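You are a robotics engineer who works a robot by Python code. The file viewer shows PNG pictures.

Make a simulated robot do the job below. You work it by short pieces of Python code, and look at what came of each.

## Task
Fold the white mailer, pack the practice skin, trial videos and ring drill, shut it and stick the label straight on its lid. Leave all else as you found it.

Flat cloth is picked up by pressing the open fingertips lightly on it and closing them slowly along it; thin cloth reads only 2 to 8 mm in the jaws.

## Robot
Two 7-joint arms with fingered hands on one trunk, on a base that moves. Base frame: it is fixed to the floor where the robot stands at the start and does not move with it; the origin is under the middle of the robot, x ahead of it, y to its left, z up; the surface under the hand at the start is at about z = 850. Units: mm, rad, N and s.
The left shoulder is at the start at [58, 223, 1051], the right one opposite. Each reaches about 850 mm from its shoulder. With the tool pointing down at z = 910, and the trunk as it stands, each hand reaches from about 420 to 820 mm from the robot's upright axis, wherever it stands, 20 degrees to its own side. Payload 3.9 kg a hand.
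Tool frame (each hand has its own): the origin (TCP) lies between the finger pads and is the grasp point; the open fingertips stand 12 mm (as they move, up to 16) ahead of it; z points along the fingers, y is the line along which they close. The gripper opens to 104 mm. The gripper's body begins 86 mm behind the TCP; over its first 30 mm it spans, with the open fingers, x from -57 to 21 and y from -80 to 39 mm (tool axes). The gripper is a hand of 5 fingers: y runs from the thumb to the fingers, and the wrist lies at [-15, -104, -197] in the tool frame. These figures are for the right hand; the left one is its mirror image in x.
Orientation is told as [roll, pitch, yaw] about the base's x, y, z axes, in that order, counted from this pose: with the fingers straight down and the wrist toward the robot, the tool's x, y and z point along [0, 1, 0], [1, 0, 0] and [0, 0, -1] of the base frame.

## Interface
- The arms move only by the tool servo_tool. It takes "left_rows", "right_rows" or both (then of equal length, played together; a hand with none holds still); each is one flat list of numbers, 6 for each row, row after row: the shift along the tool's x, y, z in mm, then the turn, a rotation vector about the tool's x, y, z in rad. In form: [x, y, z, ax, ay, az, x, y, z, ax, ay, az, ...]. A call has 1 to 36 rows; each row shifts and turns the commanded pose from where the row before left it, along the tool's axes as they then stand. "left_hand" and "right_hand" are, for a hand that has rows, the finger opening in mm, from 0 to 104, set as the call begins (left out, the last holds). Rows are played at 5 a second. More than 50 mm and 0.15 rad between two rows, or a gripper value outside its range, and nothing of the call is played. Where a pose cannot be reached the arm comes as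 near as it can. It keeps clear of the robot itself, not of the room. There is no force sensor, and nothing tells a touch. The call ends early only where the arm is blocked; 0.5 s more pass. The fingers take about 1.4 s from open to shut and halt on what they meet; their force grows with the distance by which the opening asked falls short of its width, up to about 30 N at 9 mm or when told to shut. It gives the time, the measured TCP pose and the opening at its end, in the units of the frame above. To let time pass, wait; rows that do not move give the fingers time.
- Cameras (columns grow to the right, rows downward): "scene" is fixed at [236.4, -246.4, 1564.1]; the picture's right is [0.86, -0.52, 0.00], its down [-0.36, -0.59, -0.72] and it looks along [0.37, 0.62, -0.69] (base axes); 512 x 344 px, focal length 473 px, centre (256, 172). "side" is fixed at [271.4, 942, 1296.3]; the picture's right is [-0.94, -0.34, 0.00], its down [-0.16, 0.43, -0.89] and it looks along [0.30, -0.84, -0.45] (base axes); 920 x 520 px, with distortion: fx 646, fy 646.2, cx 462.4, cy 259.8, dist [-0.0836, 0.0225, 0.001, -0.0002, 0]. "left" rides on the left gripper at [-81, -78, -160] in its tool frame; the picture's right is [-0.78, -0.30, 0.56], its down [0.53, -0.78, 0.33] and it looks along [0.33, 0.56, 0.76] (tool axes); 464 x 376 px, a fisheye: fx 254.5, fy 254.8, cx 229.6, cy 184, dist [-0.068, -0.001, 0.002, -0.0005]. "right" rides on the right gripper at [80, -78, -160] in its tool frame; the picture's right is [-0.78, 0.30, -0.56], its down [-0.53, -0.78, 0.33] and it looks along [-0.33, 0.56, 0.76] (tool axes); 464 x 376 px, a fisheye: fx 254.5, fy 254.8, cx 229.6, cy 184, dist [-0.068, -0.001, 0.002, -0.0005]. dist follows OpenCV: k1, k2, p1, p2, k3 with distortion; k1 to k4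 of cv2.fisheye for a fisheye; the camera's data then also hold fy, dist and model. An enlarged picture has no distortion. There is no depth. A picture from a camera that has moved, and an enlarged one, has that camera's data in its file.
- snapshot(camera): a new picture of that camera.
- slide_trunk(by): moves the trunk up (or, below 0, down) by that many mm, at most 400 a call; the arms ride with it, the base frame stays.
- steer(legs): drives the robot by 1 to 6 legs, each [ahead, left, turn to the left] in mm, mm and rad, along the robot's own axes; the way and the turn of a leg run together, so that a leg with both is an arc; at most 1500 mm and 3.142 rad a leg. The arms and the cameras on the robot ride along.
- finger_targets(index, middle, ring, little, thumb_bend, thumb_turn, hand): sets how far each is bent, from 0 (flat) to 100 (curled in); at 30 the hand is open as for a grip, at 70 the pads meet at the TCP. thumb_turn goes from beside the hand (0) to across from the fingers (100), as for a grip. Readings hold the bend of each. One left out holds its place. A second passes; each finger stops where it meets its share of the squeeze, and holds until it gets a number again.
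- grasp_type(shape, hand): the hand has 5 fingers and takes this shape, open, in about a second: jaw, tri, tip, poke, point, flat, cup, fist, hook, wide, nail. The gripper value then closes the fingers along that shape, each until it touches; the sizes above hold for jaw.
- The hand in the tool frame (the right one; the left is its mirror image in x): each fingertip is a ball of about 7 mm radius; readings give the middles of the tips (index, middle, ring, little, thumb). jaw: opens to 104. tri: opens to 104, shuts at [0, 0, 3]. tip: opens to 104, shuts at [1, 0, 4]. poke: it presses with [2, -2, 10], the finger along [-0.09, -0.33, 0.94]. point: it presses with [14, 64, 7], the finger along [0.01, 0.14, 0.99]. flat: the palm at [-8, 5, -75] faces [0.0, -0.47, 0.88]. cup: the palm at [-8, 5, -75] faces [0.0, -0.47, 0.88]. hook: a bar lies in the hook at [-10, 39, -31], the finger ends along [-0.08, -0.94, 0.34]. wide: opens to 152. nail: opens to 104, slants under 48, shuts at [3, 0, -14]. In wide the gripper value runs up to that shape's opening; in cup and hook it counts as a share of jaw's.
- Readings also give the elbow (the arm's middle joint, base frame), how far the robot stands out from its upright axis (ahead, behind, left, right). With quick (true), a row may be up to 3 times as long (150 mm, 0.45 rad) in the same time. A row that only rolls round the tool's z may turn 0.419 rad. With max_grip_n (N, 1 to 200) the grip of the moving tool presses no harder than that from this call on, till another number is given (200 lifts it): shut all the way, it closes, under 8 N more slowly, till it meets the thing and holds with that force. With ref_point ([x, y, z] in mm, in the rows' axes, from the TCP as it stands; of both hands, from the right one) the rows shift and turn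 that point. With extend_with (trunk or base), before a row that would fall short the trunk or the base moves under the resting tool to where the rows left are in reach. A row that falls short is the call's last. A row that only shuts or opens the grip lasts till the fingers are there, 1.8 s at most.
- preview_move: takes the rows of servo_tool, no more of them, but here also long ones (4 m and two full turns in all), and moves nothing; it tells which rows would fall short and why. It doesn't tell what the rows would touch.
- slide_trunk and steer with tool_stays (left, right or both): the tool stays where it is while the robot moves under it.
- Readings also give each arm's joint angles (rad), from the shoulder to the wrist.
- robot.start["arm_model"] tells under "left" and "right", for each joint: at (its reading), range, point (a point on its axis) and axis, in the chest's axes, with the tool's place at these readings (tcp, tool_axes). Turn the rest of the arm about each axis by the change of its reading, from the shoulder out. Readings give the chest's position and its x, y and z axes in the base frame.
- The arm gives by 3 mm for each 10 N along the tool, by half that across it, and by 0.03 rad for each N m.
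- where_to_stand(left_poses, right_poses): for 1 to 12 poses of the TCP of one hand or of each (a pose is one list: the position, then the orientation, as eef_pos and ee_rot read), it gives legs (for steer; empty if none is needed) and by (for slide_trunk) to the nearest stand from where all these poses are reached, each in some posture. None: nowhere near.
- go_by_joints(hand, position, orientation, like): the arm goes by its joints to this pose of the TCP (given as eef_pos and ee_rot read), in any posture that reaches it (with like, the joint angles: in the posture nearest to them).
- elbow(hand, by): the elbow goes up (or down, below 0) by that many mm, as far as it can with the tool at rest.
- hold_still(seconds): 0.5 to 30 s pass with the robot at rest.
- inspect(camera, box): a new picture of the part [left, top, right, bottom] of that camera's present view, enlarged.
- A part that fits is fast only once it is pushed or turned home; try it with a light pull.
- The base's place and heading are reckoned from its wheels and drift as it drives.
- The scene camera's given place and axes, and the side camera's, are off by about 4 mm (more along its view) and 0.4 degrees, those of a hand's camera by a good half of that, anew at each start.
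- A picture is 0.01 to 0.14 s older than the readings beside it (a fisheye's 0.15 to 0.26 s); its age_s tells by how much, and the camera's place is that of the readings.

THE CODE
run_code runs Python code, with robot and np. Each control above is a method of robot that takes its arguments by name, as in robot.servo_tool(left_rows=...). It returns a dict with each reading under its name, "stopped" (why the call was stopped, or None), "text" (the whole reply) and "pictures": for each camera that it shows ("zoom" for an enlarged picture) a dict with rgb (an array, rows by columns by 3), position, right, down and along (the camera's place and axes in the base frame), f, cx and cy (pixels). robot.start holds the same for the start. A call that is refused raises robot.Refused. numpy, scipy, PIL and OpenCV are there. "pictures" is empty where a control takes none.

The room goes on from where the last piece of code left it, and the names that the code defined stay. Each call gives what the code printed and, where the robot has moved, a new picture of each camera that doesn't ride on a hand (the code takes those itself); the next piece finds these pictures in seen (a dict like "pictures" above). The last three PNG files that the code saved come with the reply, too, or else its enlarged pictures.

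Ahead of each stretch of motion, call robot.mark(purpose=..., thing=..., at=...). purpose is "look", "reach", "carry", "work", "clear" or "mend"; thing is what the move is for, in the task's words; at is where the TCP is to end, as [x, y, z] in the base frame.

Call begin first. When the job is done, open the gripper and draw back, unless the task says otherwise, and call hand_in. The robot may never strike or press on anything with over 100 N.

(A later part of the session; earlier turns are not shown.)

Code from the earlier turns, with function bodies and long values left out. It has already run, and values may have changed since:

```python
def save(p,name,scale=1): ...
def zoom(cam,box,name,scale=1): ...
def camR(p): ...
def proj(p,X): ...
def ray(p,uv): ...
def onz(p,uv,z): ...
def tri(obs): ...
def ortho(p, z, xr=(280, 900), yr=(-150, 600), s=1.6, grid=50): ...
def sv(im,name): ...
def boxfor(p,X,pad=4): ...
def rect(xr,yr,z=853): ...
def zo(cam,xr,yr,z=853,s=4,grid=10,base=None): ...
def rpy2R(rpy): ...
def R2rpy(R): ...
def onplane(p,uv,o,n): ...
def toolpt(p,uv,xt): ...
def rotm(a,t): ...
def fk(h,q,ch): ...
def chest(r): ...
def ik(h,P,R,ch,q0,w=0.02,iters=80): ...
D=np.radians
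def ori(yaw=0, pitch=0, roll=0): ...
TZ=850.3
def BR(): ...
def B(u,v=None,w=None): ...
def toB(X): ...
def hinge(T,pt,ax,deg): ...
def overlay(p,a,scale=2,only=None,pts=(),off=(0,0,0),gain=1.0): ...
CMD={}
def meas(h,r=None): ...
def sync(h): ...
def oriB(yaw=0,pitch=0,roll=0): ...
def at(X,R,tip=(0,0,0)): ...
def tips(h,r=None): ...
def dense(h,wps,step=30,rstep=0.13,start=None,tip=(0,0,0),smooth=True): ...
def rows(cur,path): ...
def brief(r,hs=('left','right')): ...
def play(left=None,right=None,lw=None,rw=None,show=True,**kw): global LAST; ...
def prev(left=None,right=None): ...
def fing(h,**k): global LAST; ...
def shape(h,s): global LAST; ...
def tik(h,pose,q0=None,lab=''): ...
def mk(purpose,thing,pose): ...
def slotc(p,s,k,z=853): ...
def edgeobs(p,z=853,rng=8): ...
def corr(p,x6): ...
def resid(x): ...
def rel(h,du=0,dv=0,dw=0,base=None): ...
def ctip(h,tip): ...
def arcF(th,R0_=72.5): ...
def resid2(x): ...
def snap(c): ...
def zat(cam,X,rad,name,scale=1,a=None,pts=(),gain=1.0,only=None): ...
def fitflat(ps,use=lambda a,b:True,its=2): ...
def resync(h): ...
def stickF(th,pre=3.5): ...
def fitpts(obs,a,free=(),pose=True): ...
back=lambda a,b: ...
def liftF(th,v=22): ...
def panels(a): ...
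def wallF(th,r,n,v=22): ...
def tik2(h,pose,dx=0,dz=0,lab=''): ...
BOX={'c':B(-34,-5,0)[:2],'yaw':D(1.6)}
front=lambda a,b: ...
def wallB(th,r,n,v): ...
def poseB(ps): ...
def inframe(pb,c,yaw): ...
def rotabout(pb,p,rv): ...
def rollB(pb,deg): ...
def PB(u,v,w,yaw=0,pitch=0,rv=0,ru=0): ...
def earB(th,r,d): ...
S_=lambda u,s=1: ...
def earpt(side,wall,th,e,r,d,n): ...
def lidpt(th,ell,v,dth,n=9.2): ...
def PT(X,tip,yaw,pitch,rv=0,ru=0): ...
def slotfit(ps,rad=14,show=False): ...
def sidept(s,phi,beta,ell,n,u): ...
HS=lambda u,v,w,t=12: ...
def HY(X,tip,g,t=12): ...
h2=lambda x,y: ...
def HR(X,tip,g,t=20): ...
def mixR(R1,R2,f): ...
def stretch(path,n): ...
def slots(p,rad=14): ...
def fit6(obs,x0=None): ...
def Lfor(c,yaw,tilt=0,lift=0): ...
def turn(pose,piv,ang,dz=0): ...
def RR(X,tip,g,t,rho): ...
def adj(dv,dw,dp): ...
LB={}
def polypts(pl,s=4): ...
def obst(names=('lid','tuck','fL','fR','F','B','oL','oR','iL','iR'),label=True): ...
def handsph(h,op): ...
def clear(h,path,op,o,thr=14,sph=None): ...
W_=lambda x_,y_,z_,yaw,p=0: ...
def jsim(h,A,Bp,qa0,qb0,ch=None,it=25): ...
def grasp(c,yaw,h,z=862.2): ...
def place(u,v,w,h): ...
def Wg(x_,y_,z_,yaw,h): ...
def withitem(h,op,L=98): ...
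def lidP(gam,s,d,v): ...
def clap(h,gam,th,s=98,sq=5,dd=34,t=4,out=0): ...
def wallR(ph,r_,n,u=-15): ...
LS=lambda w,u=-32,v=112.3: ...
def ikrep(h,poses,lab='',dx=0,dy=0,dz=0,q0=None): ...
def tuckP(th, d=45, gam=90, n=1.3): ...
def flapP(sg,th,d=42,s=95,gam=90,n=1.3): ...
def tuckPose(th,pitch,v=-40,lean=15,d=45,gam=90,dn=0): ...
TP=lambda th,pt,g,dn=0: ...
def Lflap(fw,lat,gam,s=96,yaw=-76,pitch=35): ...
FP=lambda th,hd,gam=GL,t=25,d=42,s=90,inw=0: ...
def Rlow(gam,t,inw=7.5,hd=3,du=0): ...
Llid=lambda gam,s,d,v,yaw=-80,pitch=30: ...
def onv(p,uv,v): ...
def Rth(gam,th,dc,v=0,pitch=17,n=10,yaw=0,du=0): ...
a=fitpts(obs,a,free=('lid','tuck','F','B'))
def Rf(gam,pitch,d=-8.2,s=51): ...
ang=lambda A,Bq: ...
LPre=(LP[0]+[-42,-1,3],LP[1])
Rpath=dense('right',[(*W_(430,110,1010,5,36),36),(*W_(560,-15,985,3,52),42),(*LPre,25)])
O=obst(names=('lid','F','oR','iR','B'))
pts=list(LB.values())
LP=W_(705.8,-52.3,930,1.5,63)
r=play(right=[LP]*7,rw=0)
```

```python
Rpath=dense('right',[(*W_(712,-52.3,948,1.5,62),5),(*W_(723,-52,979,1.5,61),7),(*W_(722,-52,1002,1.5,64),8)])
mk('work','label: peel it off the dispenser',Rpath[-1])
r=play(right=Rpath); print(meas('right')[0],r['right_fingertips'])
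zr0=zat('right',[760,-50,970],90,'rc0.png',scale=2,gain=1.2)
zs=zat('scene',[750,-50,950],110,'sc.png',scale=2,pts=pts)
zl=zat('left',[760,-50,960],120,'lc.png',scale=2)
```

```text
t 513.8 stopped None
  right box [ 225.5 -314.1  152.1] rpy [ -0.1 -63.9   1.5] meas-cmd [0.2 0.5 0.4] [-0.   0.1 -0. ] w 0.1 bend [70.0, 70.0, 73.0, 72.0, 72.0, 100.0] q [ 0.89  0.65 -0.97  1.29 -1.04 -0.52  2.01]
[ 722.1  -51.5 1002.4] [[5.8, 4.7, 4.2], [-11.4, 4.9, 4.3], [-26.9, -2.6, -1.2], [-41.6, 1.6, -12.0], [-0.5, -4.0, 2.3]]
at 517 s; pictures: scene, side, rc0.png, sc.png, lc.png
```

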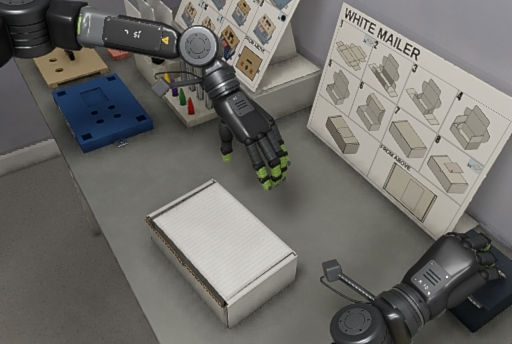

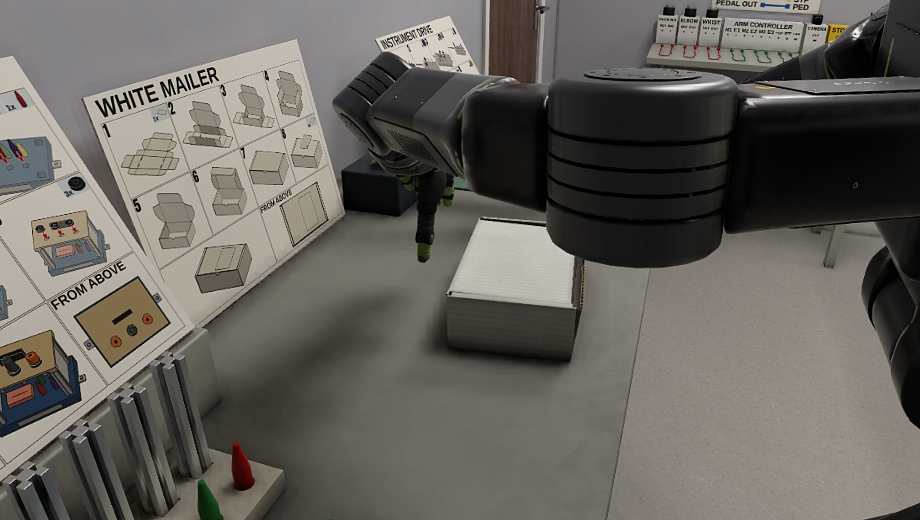

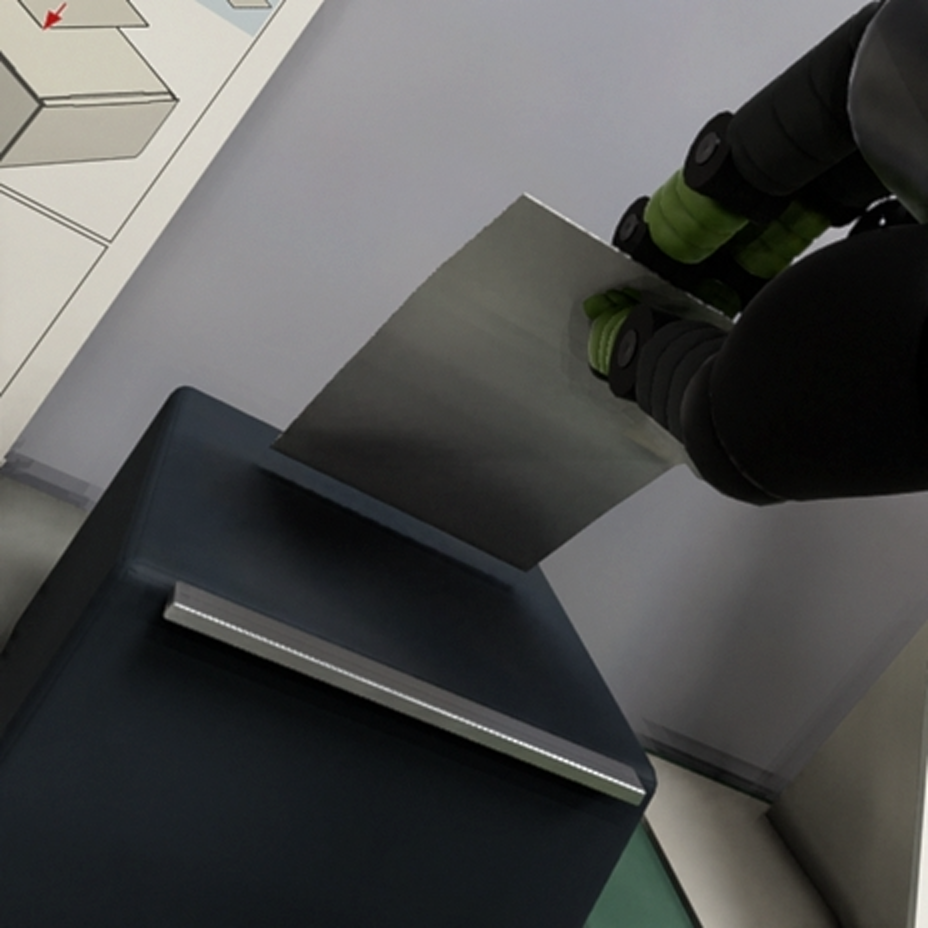

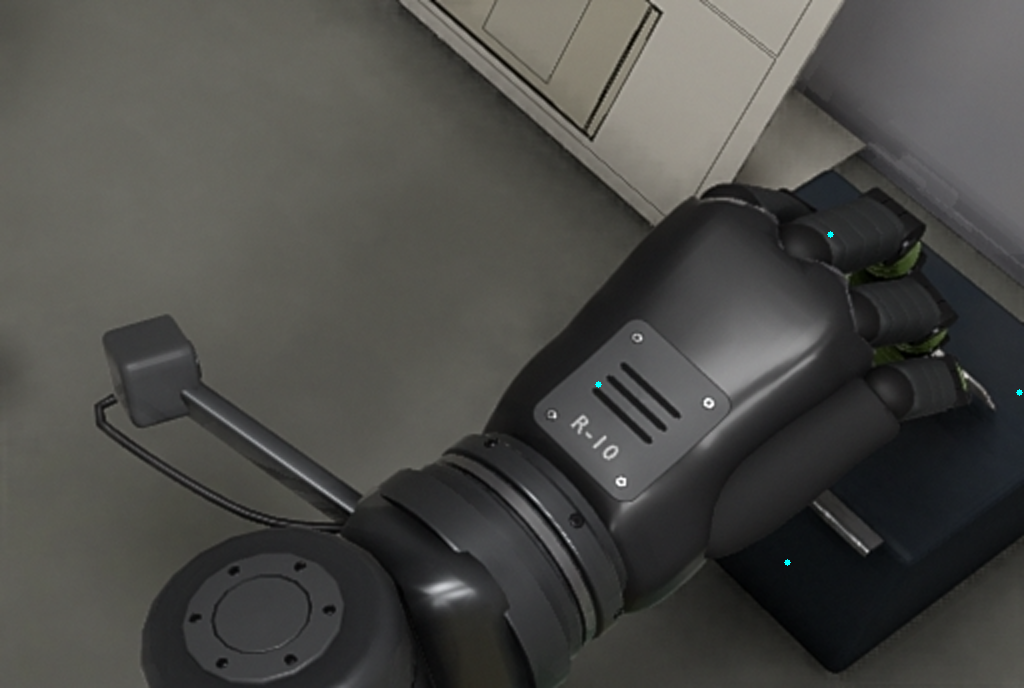

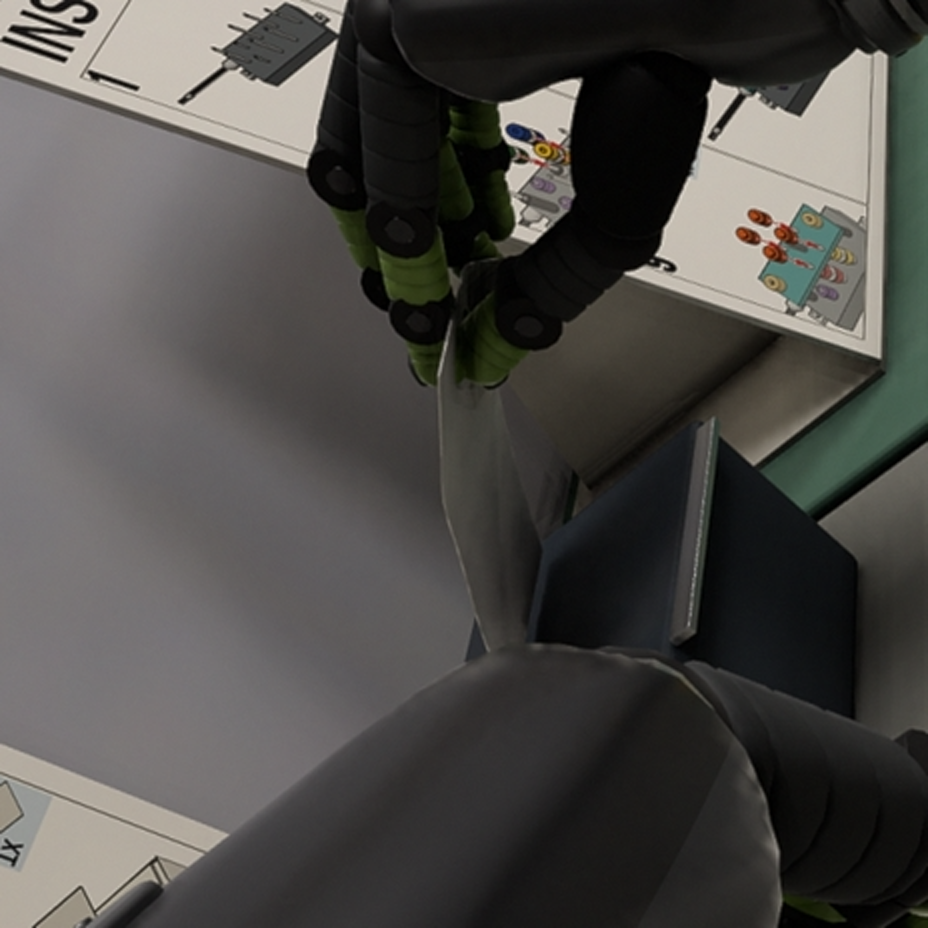

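```python
X,e=tri([(zr0,h2(528,572)),(zs,h2(995,408))]); P,R=meas('right'); print(X.round(1),e,((X-P)@R).round(1))
RH=PB(-30,0,150,0,72)
Rpath=dense('right',[(*W_(680,-48,1016,2,66),16),(*W_(560,10,1025,4,68),30),(*W_(440,130,1020,8,71),30),(*RH,20)])
p=robot.preview_move(right_rows=rows(CMD['right'],Rpath)); print(len(Rpath),p['text'][:200]); ikrep('right',[RH,PB(-40,0,108,0,64)])
if p['text'].startswith('every'):
    mk('carry','label',RH)
    r=play(right=Rpath); print(r['right_elbow'],r['right_fingertips'])
    zr=zat('right',B(15,0,115),95,'rc.png',scale=2,gain=1.2)
    zs=zat('scene',B(15,0,100),120,'sc.png',scale=2)
    zl=zat('left',B(20,0,100),100,'lc.png',scale=2)
```

```text
[786.4 -87.9 936.1] [0.1, 0.1] [-38.  -31.7  86. ]
19 every row is in reach
right fingertips at the last pose, as now bent (base frame): [[425.0, 225.0, 1003.0], [427.0, 207.0, 1003.0], [422.0, 191.0, 995.0], [417.0, 175.0, 1005.0], [421.0, 219.0, 995.0]
 0 ok 0.42 [ 0.27  0.32 -1.09  2.09 -1.38 -0.99  1.4 ] el [  96. -103.  884.] wr [205. 169. 962.]
 1 ok 0.42 [ 0.17  0.31 -1.05  2.09 -1.3  -0.96  1.32] el [ 66. -99. 876.] wr [192. 167. 951.]
t 523.9 stopped None
  right box [-28.4  -0.1 149.2] rpy [ -0.4 -72.3   9.7] meas-cmd [ 1.6 -0.1 -0.8] [-0.1 -0.3  0.3] w 0.1 bend [70.0, 70.0, 73.0, 72.0, 72.0, 100.0] q [ 0.44  0.4  -1.28  2.09 -1.32 -1.18  1.46]
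[143.5, -123.4, 909.8] [[6.5, 3.8, 4.1], [-8.8, 5.1, 3.2], [-26.7, -4.7, -0.9], [-41.6, 1.6, -12.0], [0.9, -4.6, 1.6]]
at 527 s; pictures: scene, side, rc.png, sc.png, lc.png
```

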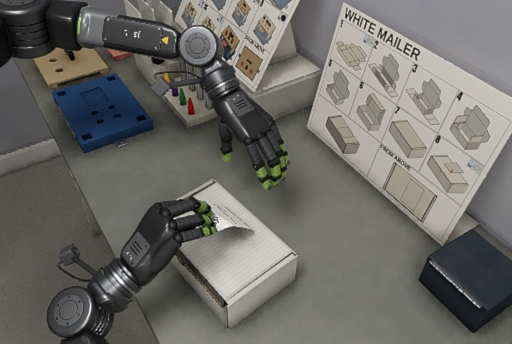

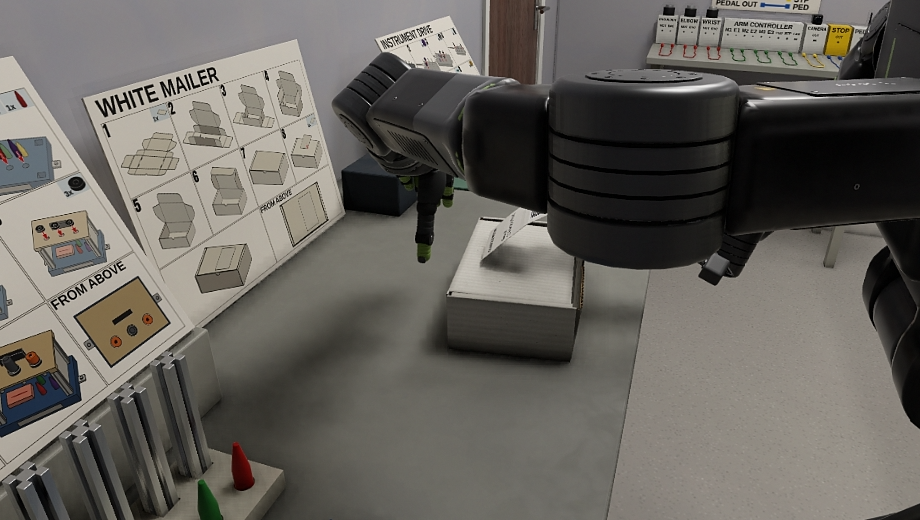

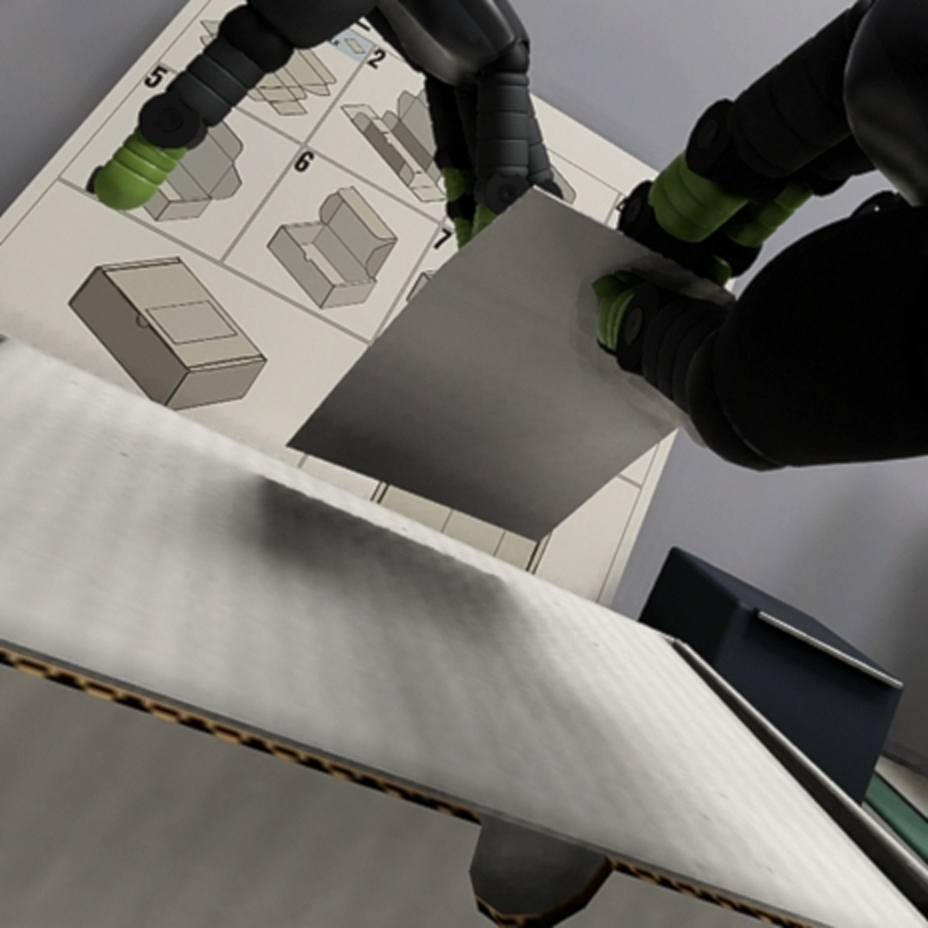

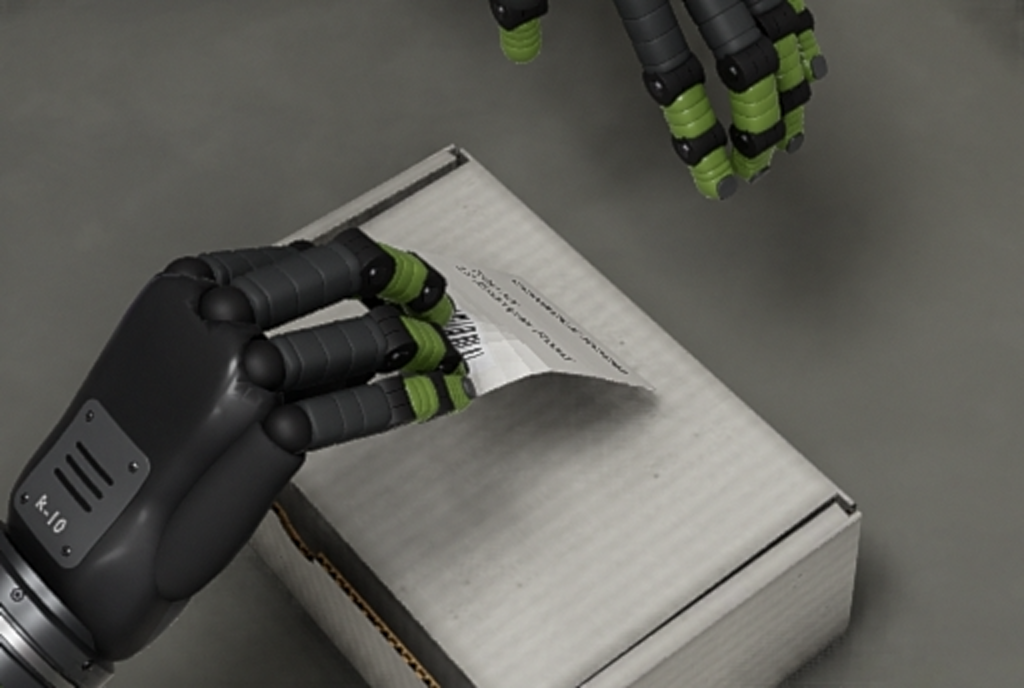

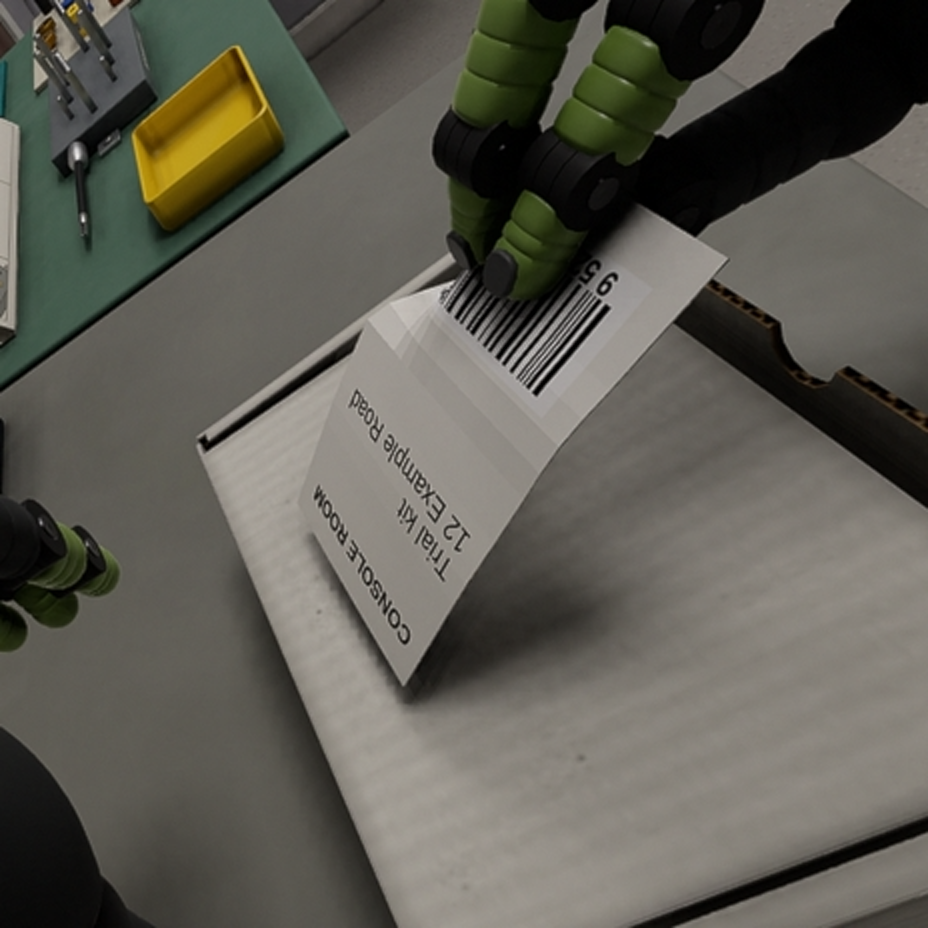

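```python
for n,o in dict(farL=[(zr,(286,445)),(zl,(403,685))],farL3=[(zr,(286,445)),(zl,(403,685)),(zs,(523,277))],farR=[(zr,(533,541)),(zl,(298,503))],farR3=[(zr,(533,541)),(zl,(298,503)),(zs,(655,391))],nearL=[(zr,(535,186)),(zl,(728,259))],
   lidRR=[(zr,(671,641)),(zl,(202,451)),(zs,(838,496))]).items():
    X,e=tri([(p,h2(*uv)) for p,uv in o]); print(n,toB(X).round(1),e)
# lid's rear edge in the same pictures
for p,uvs in [(zl,[(202,451),(300,690),(397,925)]),(zs,[(470,160),(838,496)])]:
    print([toB(onz(p,h2(*uv),TZ+75)).round(1) for uv in uvs])
print(toB(tips('right')).round(1))
```

```text
farL [45.6 36.5 82.8] [1.0, 1.0]
farL3 [45.8 36.3 82.6] [0.9, 1.0, 0.2]
farR [ 47.1 -37.3  86.8] [1.0, 1.0]
farR3 [ 47.1 -37.9  86.3] [1.2, 1.1, 0.8]
nearL [-40.4  38.1 155.1] [1.4, 1.4]
lidRR [  71.6 -107.3   73.6] [3.1, 2.7, 1.0]
[array([[  72.4, -102. ,   75. ]]), array([[73.4, 18.3, 75. ]]), array([[73.9, 88.8, 75. ]])]
[array([[ 71.5, 103.9,  75. ]]), array([[  70.8, -107. ,   75. ]])]
[[-23.3   6.4 151.6]
 [-23.7  -8.9 153.1]
 [-30.5 -26.8 145.1]
 [-39.1 -41.8 154.5]
 [-28.3   0.8 144.3]]
at 527 s; pictures: none, as the robot has not moved
```

```python
PQ=np.array([0,0,2.5]); print(toB(CMD['right'][0]+CMD['right'][1]@PQ))
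def Rl(u,w,pitch): return PT((u-1.2,-1.2,w+.5),PQ,0.8,pitch)
Rpath=dense('right',[(*Rl(-16.5,146,72),5),(*Rl(-14.3,138,72),3),(*Rl(-20,129,72),4),(*Rl(-26,119.5,71),4),(*Rl(-31,109,69),4)],tip=PQ)
LH=PB(50,3,118,-90,2)
Lpath=[CMD['left']]*5+dense('left',[(*LH,9)])
mk('carry','label: lay it on the lid',Rpath[-1])
r=play(Lpath,Rpath,lw=40); print(toB(tips('right')).round(1)); print(toB(tips('left')).round(1))
zr=zat('right',B(10,0,85),85,'rc.png',scale=2,gain=1.3)
zs=zat('scene',B(10,0,80),110,'sc.png',scale=2)
zl=zat('left',B(10,0,78),85,'lc.png',scale=2)
```

```text
[-27.62  -0.   149.23]
t 531.0 stopped None
  left box [ 52.    1.8 118.8] rpy [ -0.2  -2.3 -80.3] meas-cmd [ 2.  -1.2  0.8] [-0.3  0.2  0.6] w 41.0 bend [55.0, 54.0, 54.0, 55.0, 54.0, 100.0] q [ 1.69  0.52 -1.8   1.48 -1.07  0.8   2.49]
  right box [-32.5  -1.7 109.6] rpy [ -0.3 -69.1  10.1] meas-cmd [ 2.1 -0.5 -0.8] [-0.1 -0.1 -0.1] w 0.1 bend [70.0, 71.0, 73.0, 72.0, 72.0, 100.0] q [ 0.41  0.42 -1.3   2.04 -1.33 -1.18  1.53]
[[-27.4   4.9 111.7]
 [-29.1 -15.1 112.7]
 [-34.7 -28.4 105.6]
 [-42.6 -43.4 115.4]
 [-32.2  -0.6 105.3]]
[[ 46.3 -25.3 115.8]
 [ 64.2 -26.7 115.7]
 [ 78.5 -26.1 119.4]
 [ 94.5 -27.2 131.6]
 [ 51.4  29.6 114.6]]
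at 531 s; pictures: scene, side, rc.png, sc.png, lc.png
```

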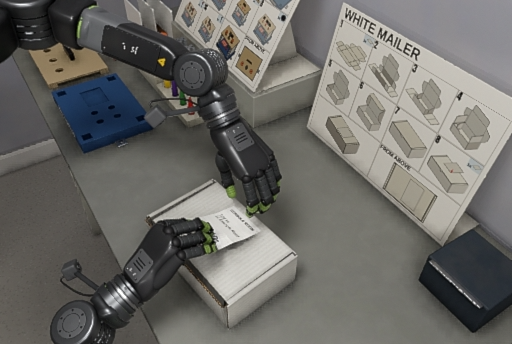

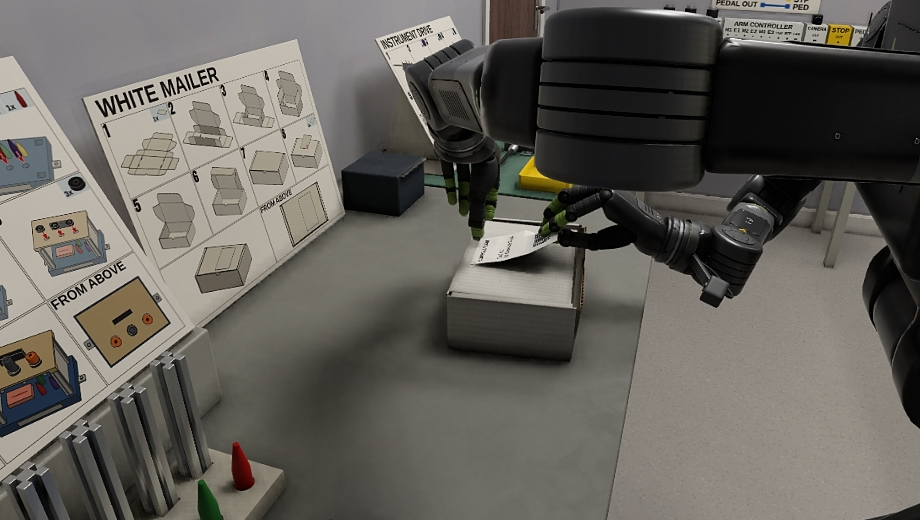

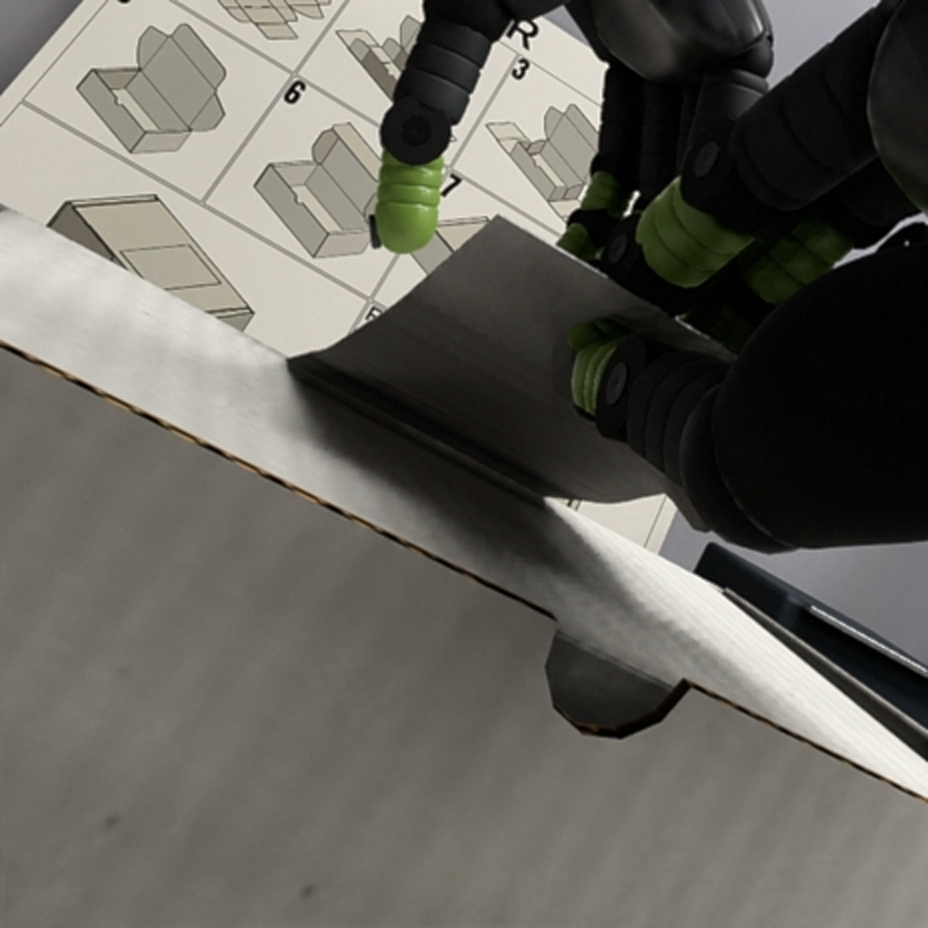

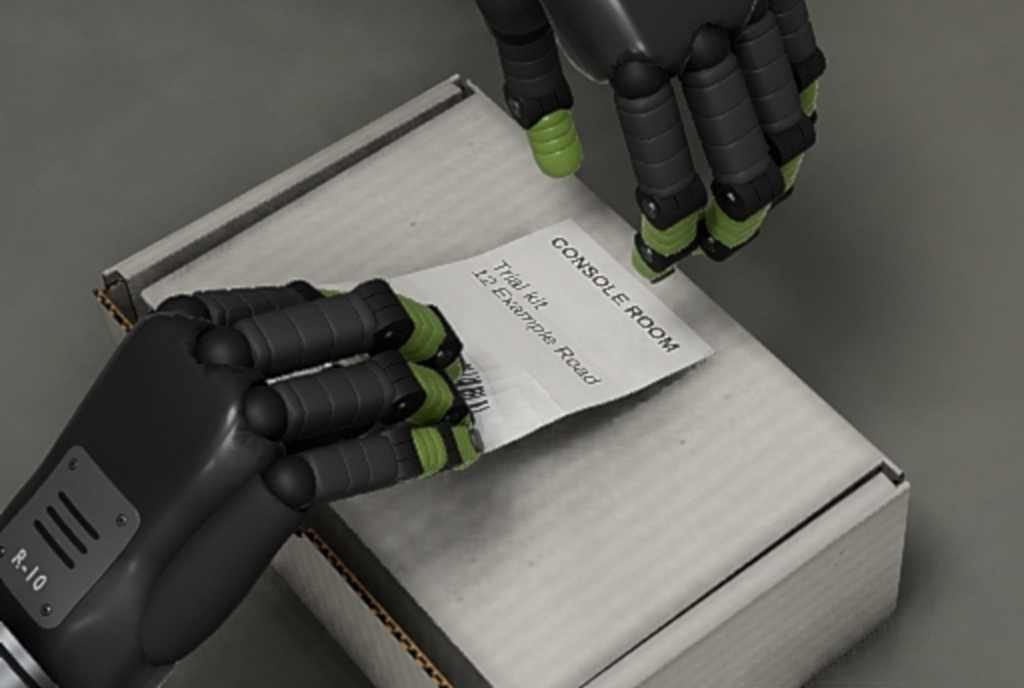

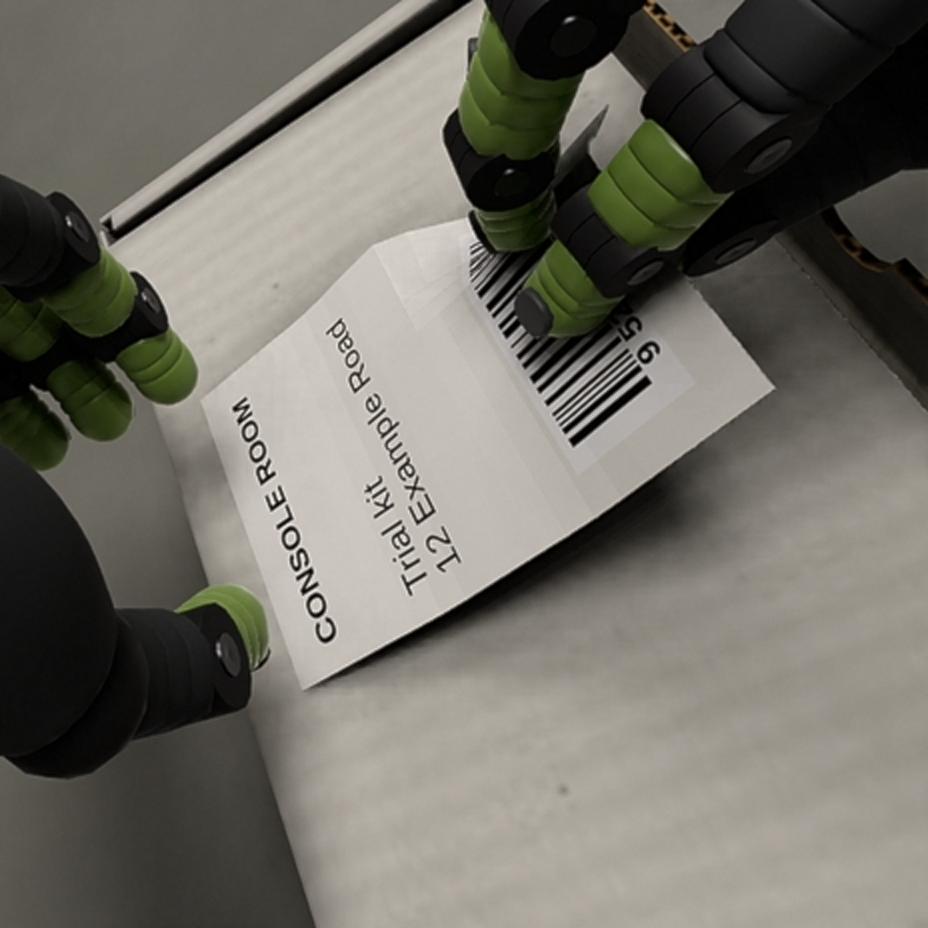

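```python
fl,e1=tri([(zl,h2(304,689)),(zs,h2(570,219)),(zr,h2(288,360))]); fr,e2=tri([(zl,h2(201,401)),(zs,h2(715,353))]); nl,e3=tri([(zl,h2(775,388)),(zr,h2(498,214))])
print(toB(fl).round(1),e1,toB(fr).round(1),e2,toB(nl).round(1),e3)
for p,uvs in [(zl,[(108,243),(316,925),(201,401),(304,689)]),(zs,[(884,463),(475,90),(715,353),(570,219)])]:
    Q=np.array([toB(onz(p,h2(*uv),TZ+75))[0] for uv in uvs]); print(Q.round(1),'lid',round(ang(Q[0],Q[1])-90,1),'label',round(ang(Q[2],Q[3])-90,1))
```

```text
[58.8 35.3 74.4] [1.4, 1.0, 0.9] [ 58.8 -40.1  74.7] [0.7, 0.7] [-44.9  36.3 117.2] [1.1, 1.1]
[[  69.6 -104.4   75. ]
 [  71.2   74.7   75. ]
 [  57.9  -39.7   75. ]
 [  57.3   34.7   75. ]] lid -0.5 label 0.4
[[  71.2 -106.6   75. ]
 [  71.9  105.    75. ]
 [  59.5  -40.2   75. ]
 [  59.6   35.1   75. ]] lid -0.2 label -0.1
at 531 s; pictures: none, as the robot has not moved
```

```python
LP1=PB(40,-1,81,-90,1)
Lpath=dense('left',[(*PB(40,-1,95,-90,1),9),(*LP1,4)])
mk('work','label: press its far end on the lid',LP1)
r=play(Lpath,[rel('right',0.7,0,-1)]); print(toB(tips('left')).round(1))
zr=zat('right',B(10,0,85),85,'rc.png',scale=2,gain=1.3)
zs=zat('scene',B(10,0,80),110,'sc.png',scale=2)
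zl=zat('left',B(10,0,78),85,'lc.png',scale=2)
```

```text
t 532.6 stopped None
  left box [41.9 -3.2 86.1] rpy [  0.   -1.3 -80.2] meas-cmd [ 1.9 -2.2  5.1] [-0.3 -0.   0.7] w 40.8 bend [55.0, 54.0, 54.0, 55.0, 54.0, 100.0] q [ 1.66  0.5  -1.85  1.5  -1.12  0.74  2.52]
  right box [-32.9   0.  107.2] rpy [ -0.4 -69.1  10.1] meas-cmd [ 0.9  1.2 -2.2] [-0.1 -0.1 -0.2] w 0.1 bend [70.0, 71.0, 73.0, 72.0, 72.0, 100.0] q [ 0.41  0.42 -1.3   2.03 -1.34 -1.18  1.53]
[[ 36.2 -30.2  82.6]
 [ 54.2 -31.6  82.5]
 [ 68.5 -31.1  86.3]
 [ 84.4 -32.3  98.6]
 [ 40.9  23.6  82.9]]
at 533 s; pictures: scene, side, rc.png, sc.png, lc.png
```

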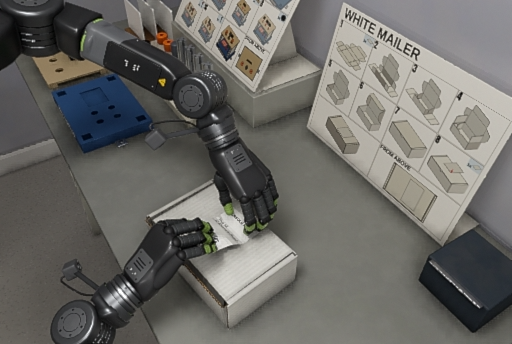

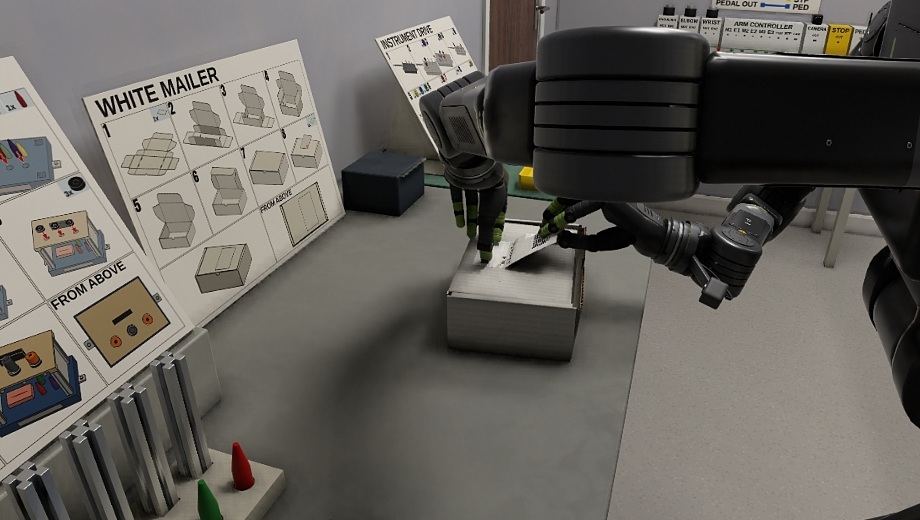

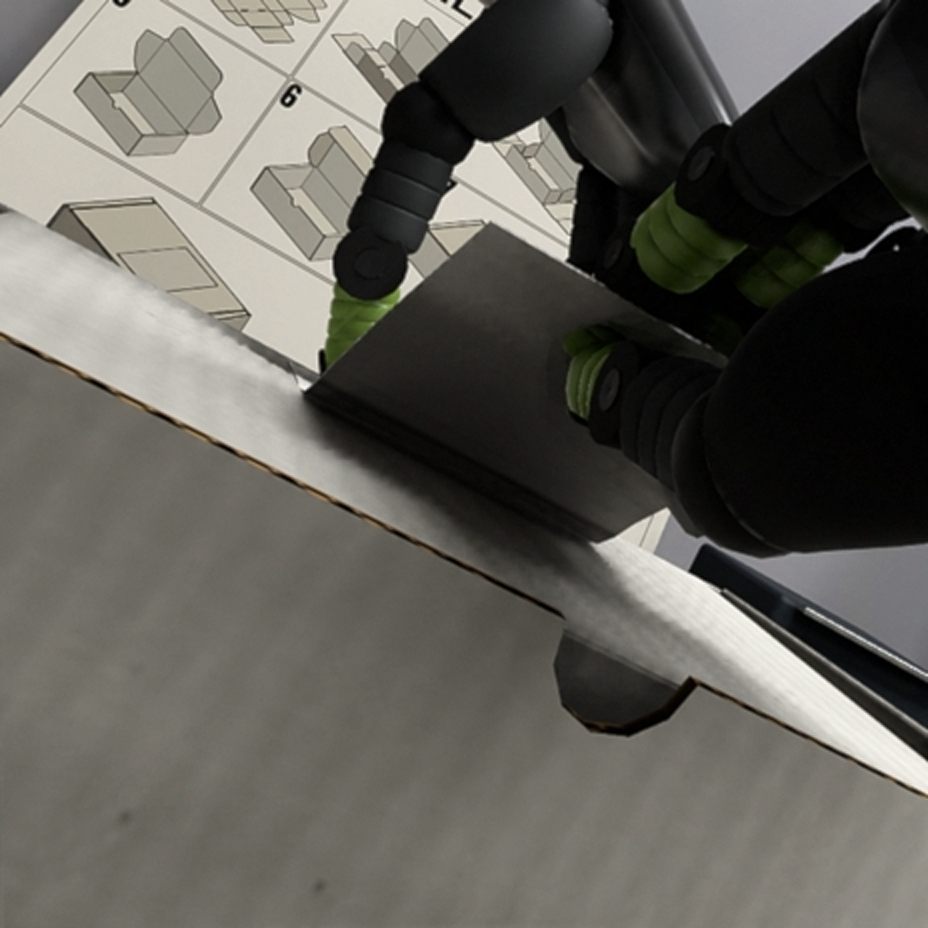

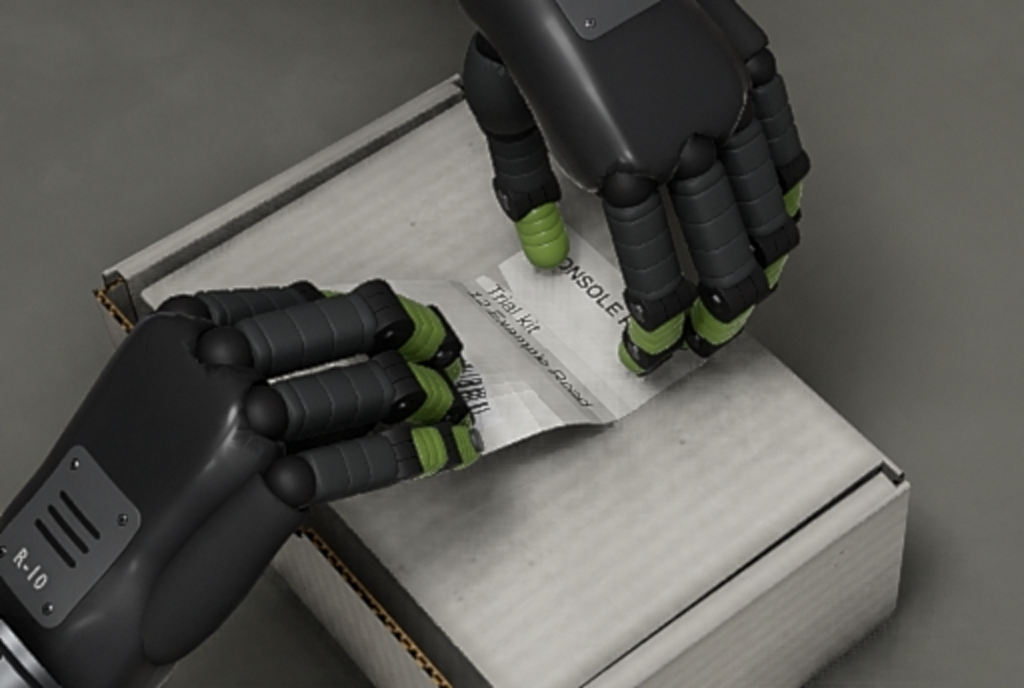

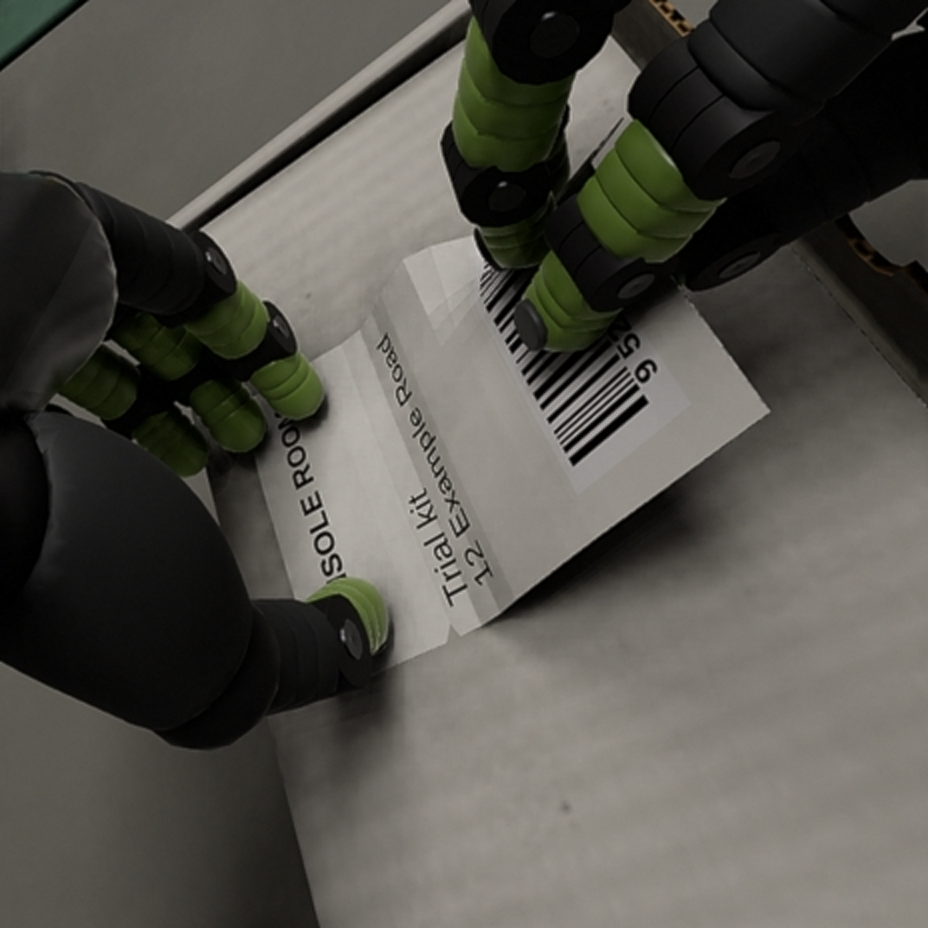

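```python
Rpath=dense('right',[(*rel('right',-1,0,3),1.6),(*rel('right',-22,0,6),8),(*PB(-84,-2,122,0,62),11)])
mk('clear','label',Rpath[-1])
r=play(right=Rpath,rw=22); brief(r,['left']); print(toB(tips('right')).round(1))
zr=zat('right',B(0,0,80),85,'rc.png',scale=2,gain=1.2)
zd=zat('side',B(0,0,80),90,'sd.png',scale=1)
zl=zat('left',B(0,0,75),85,'lc.png',scale=2,gain=1.2)
```

```text
t 535.5 stopped None
  right box [-84.   -2.4 122.3] rpy [ -0.1 -62.2   9.3] meas-cmd [-0.  -0.4  0.3] [-0.  -0.2  0.1] w 22.4 bend [62.0, 62.0, 62.0, 61.0, 62.0, 100.0] q [ 0.34  0.43 -1.32  2.24 -1.23 -1.26  1.31]
t 535.5 stopped None
  left box [42.1 -3.7 85.9] rpy [  0.1  -1.1 -80.3] meas-cmd [ 2.1 -2.7  4.9] [-0.1 -0.1  0.6] w 39.6 bend [55.0, 54.0, 54.0, 55.0, 56.0, 100.0] q [ 1.66  0.49 -1.85  1.5  -1.12  0.74  2.53]
[[-72.1   3.4 136.4]
 [-71.8 -14.6 136.7]
 [-75.1 -29.5 138.3]
 [-85.7 -45.7 145.2]
 [-89.6  -2.1 104.4]]
at 536 s; pictures: scene, side, rc.png, sd.png, lc.png
```

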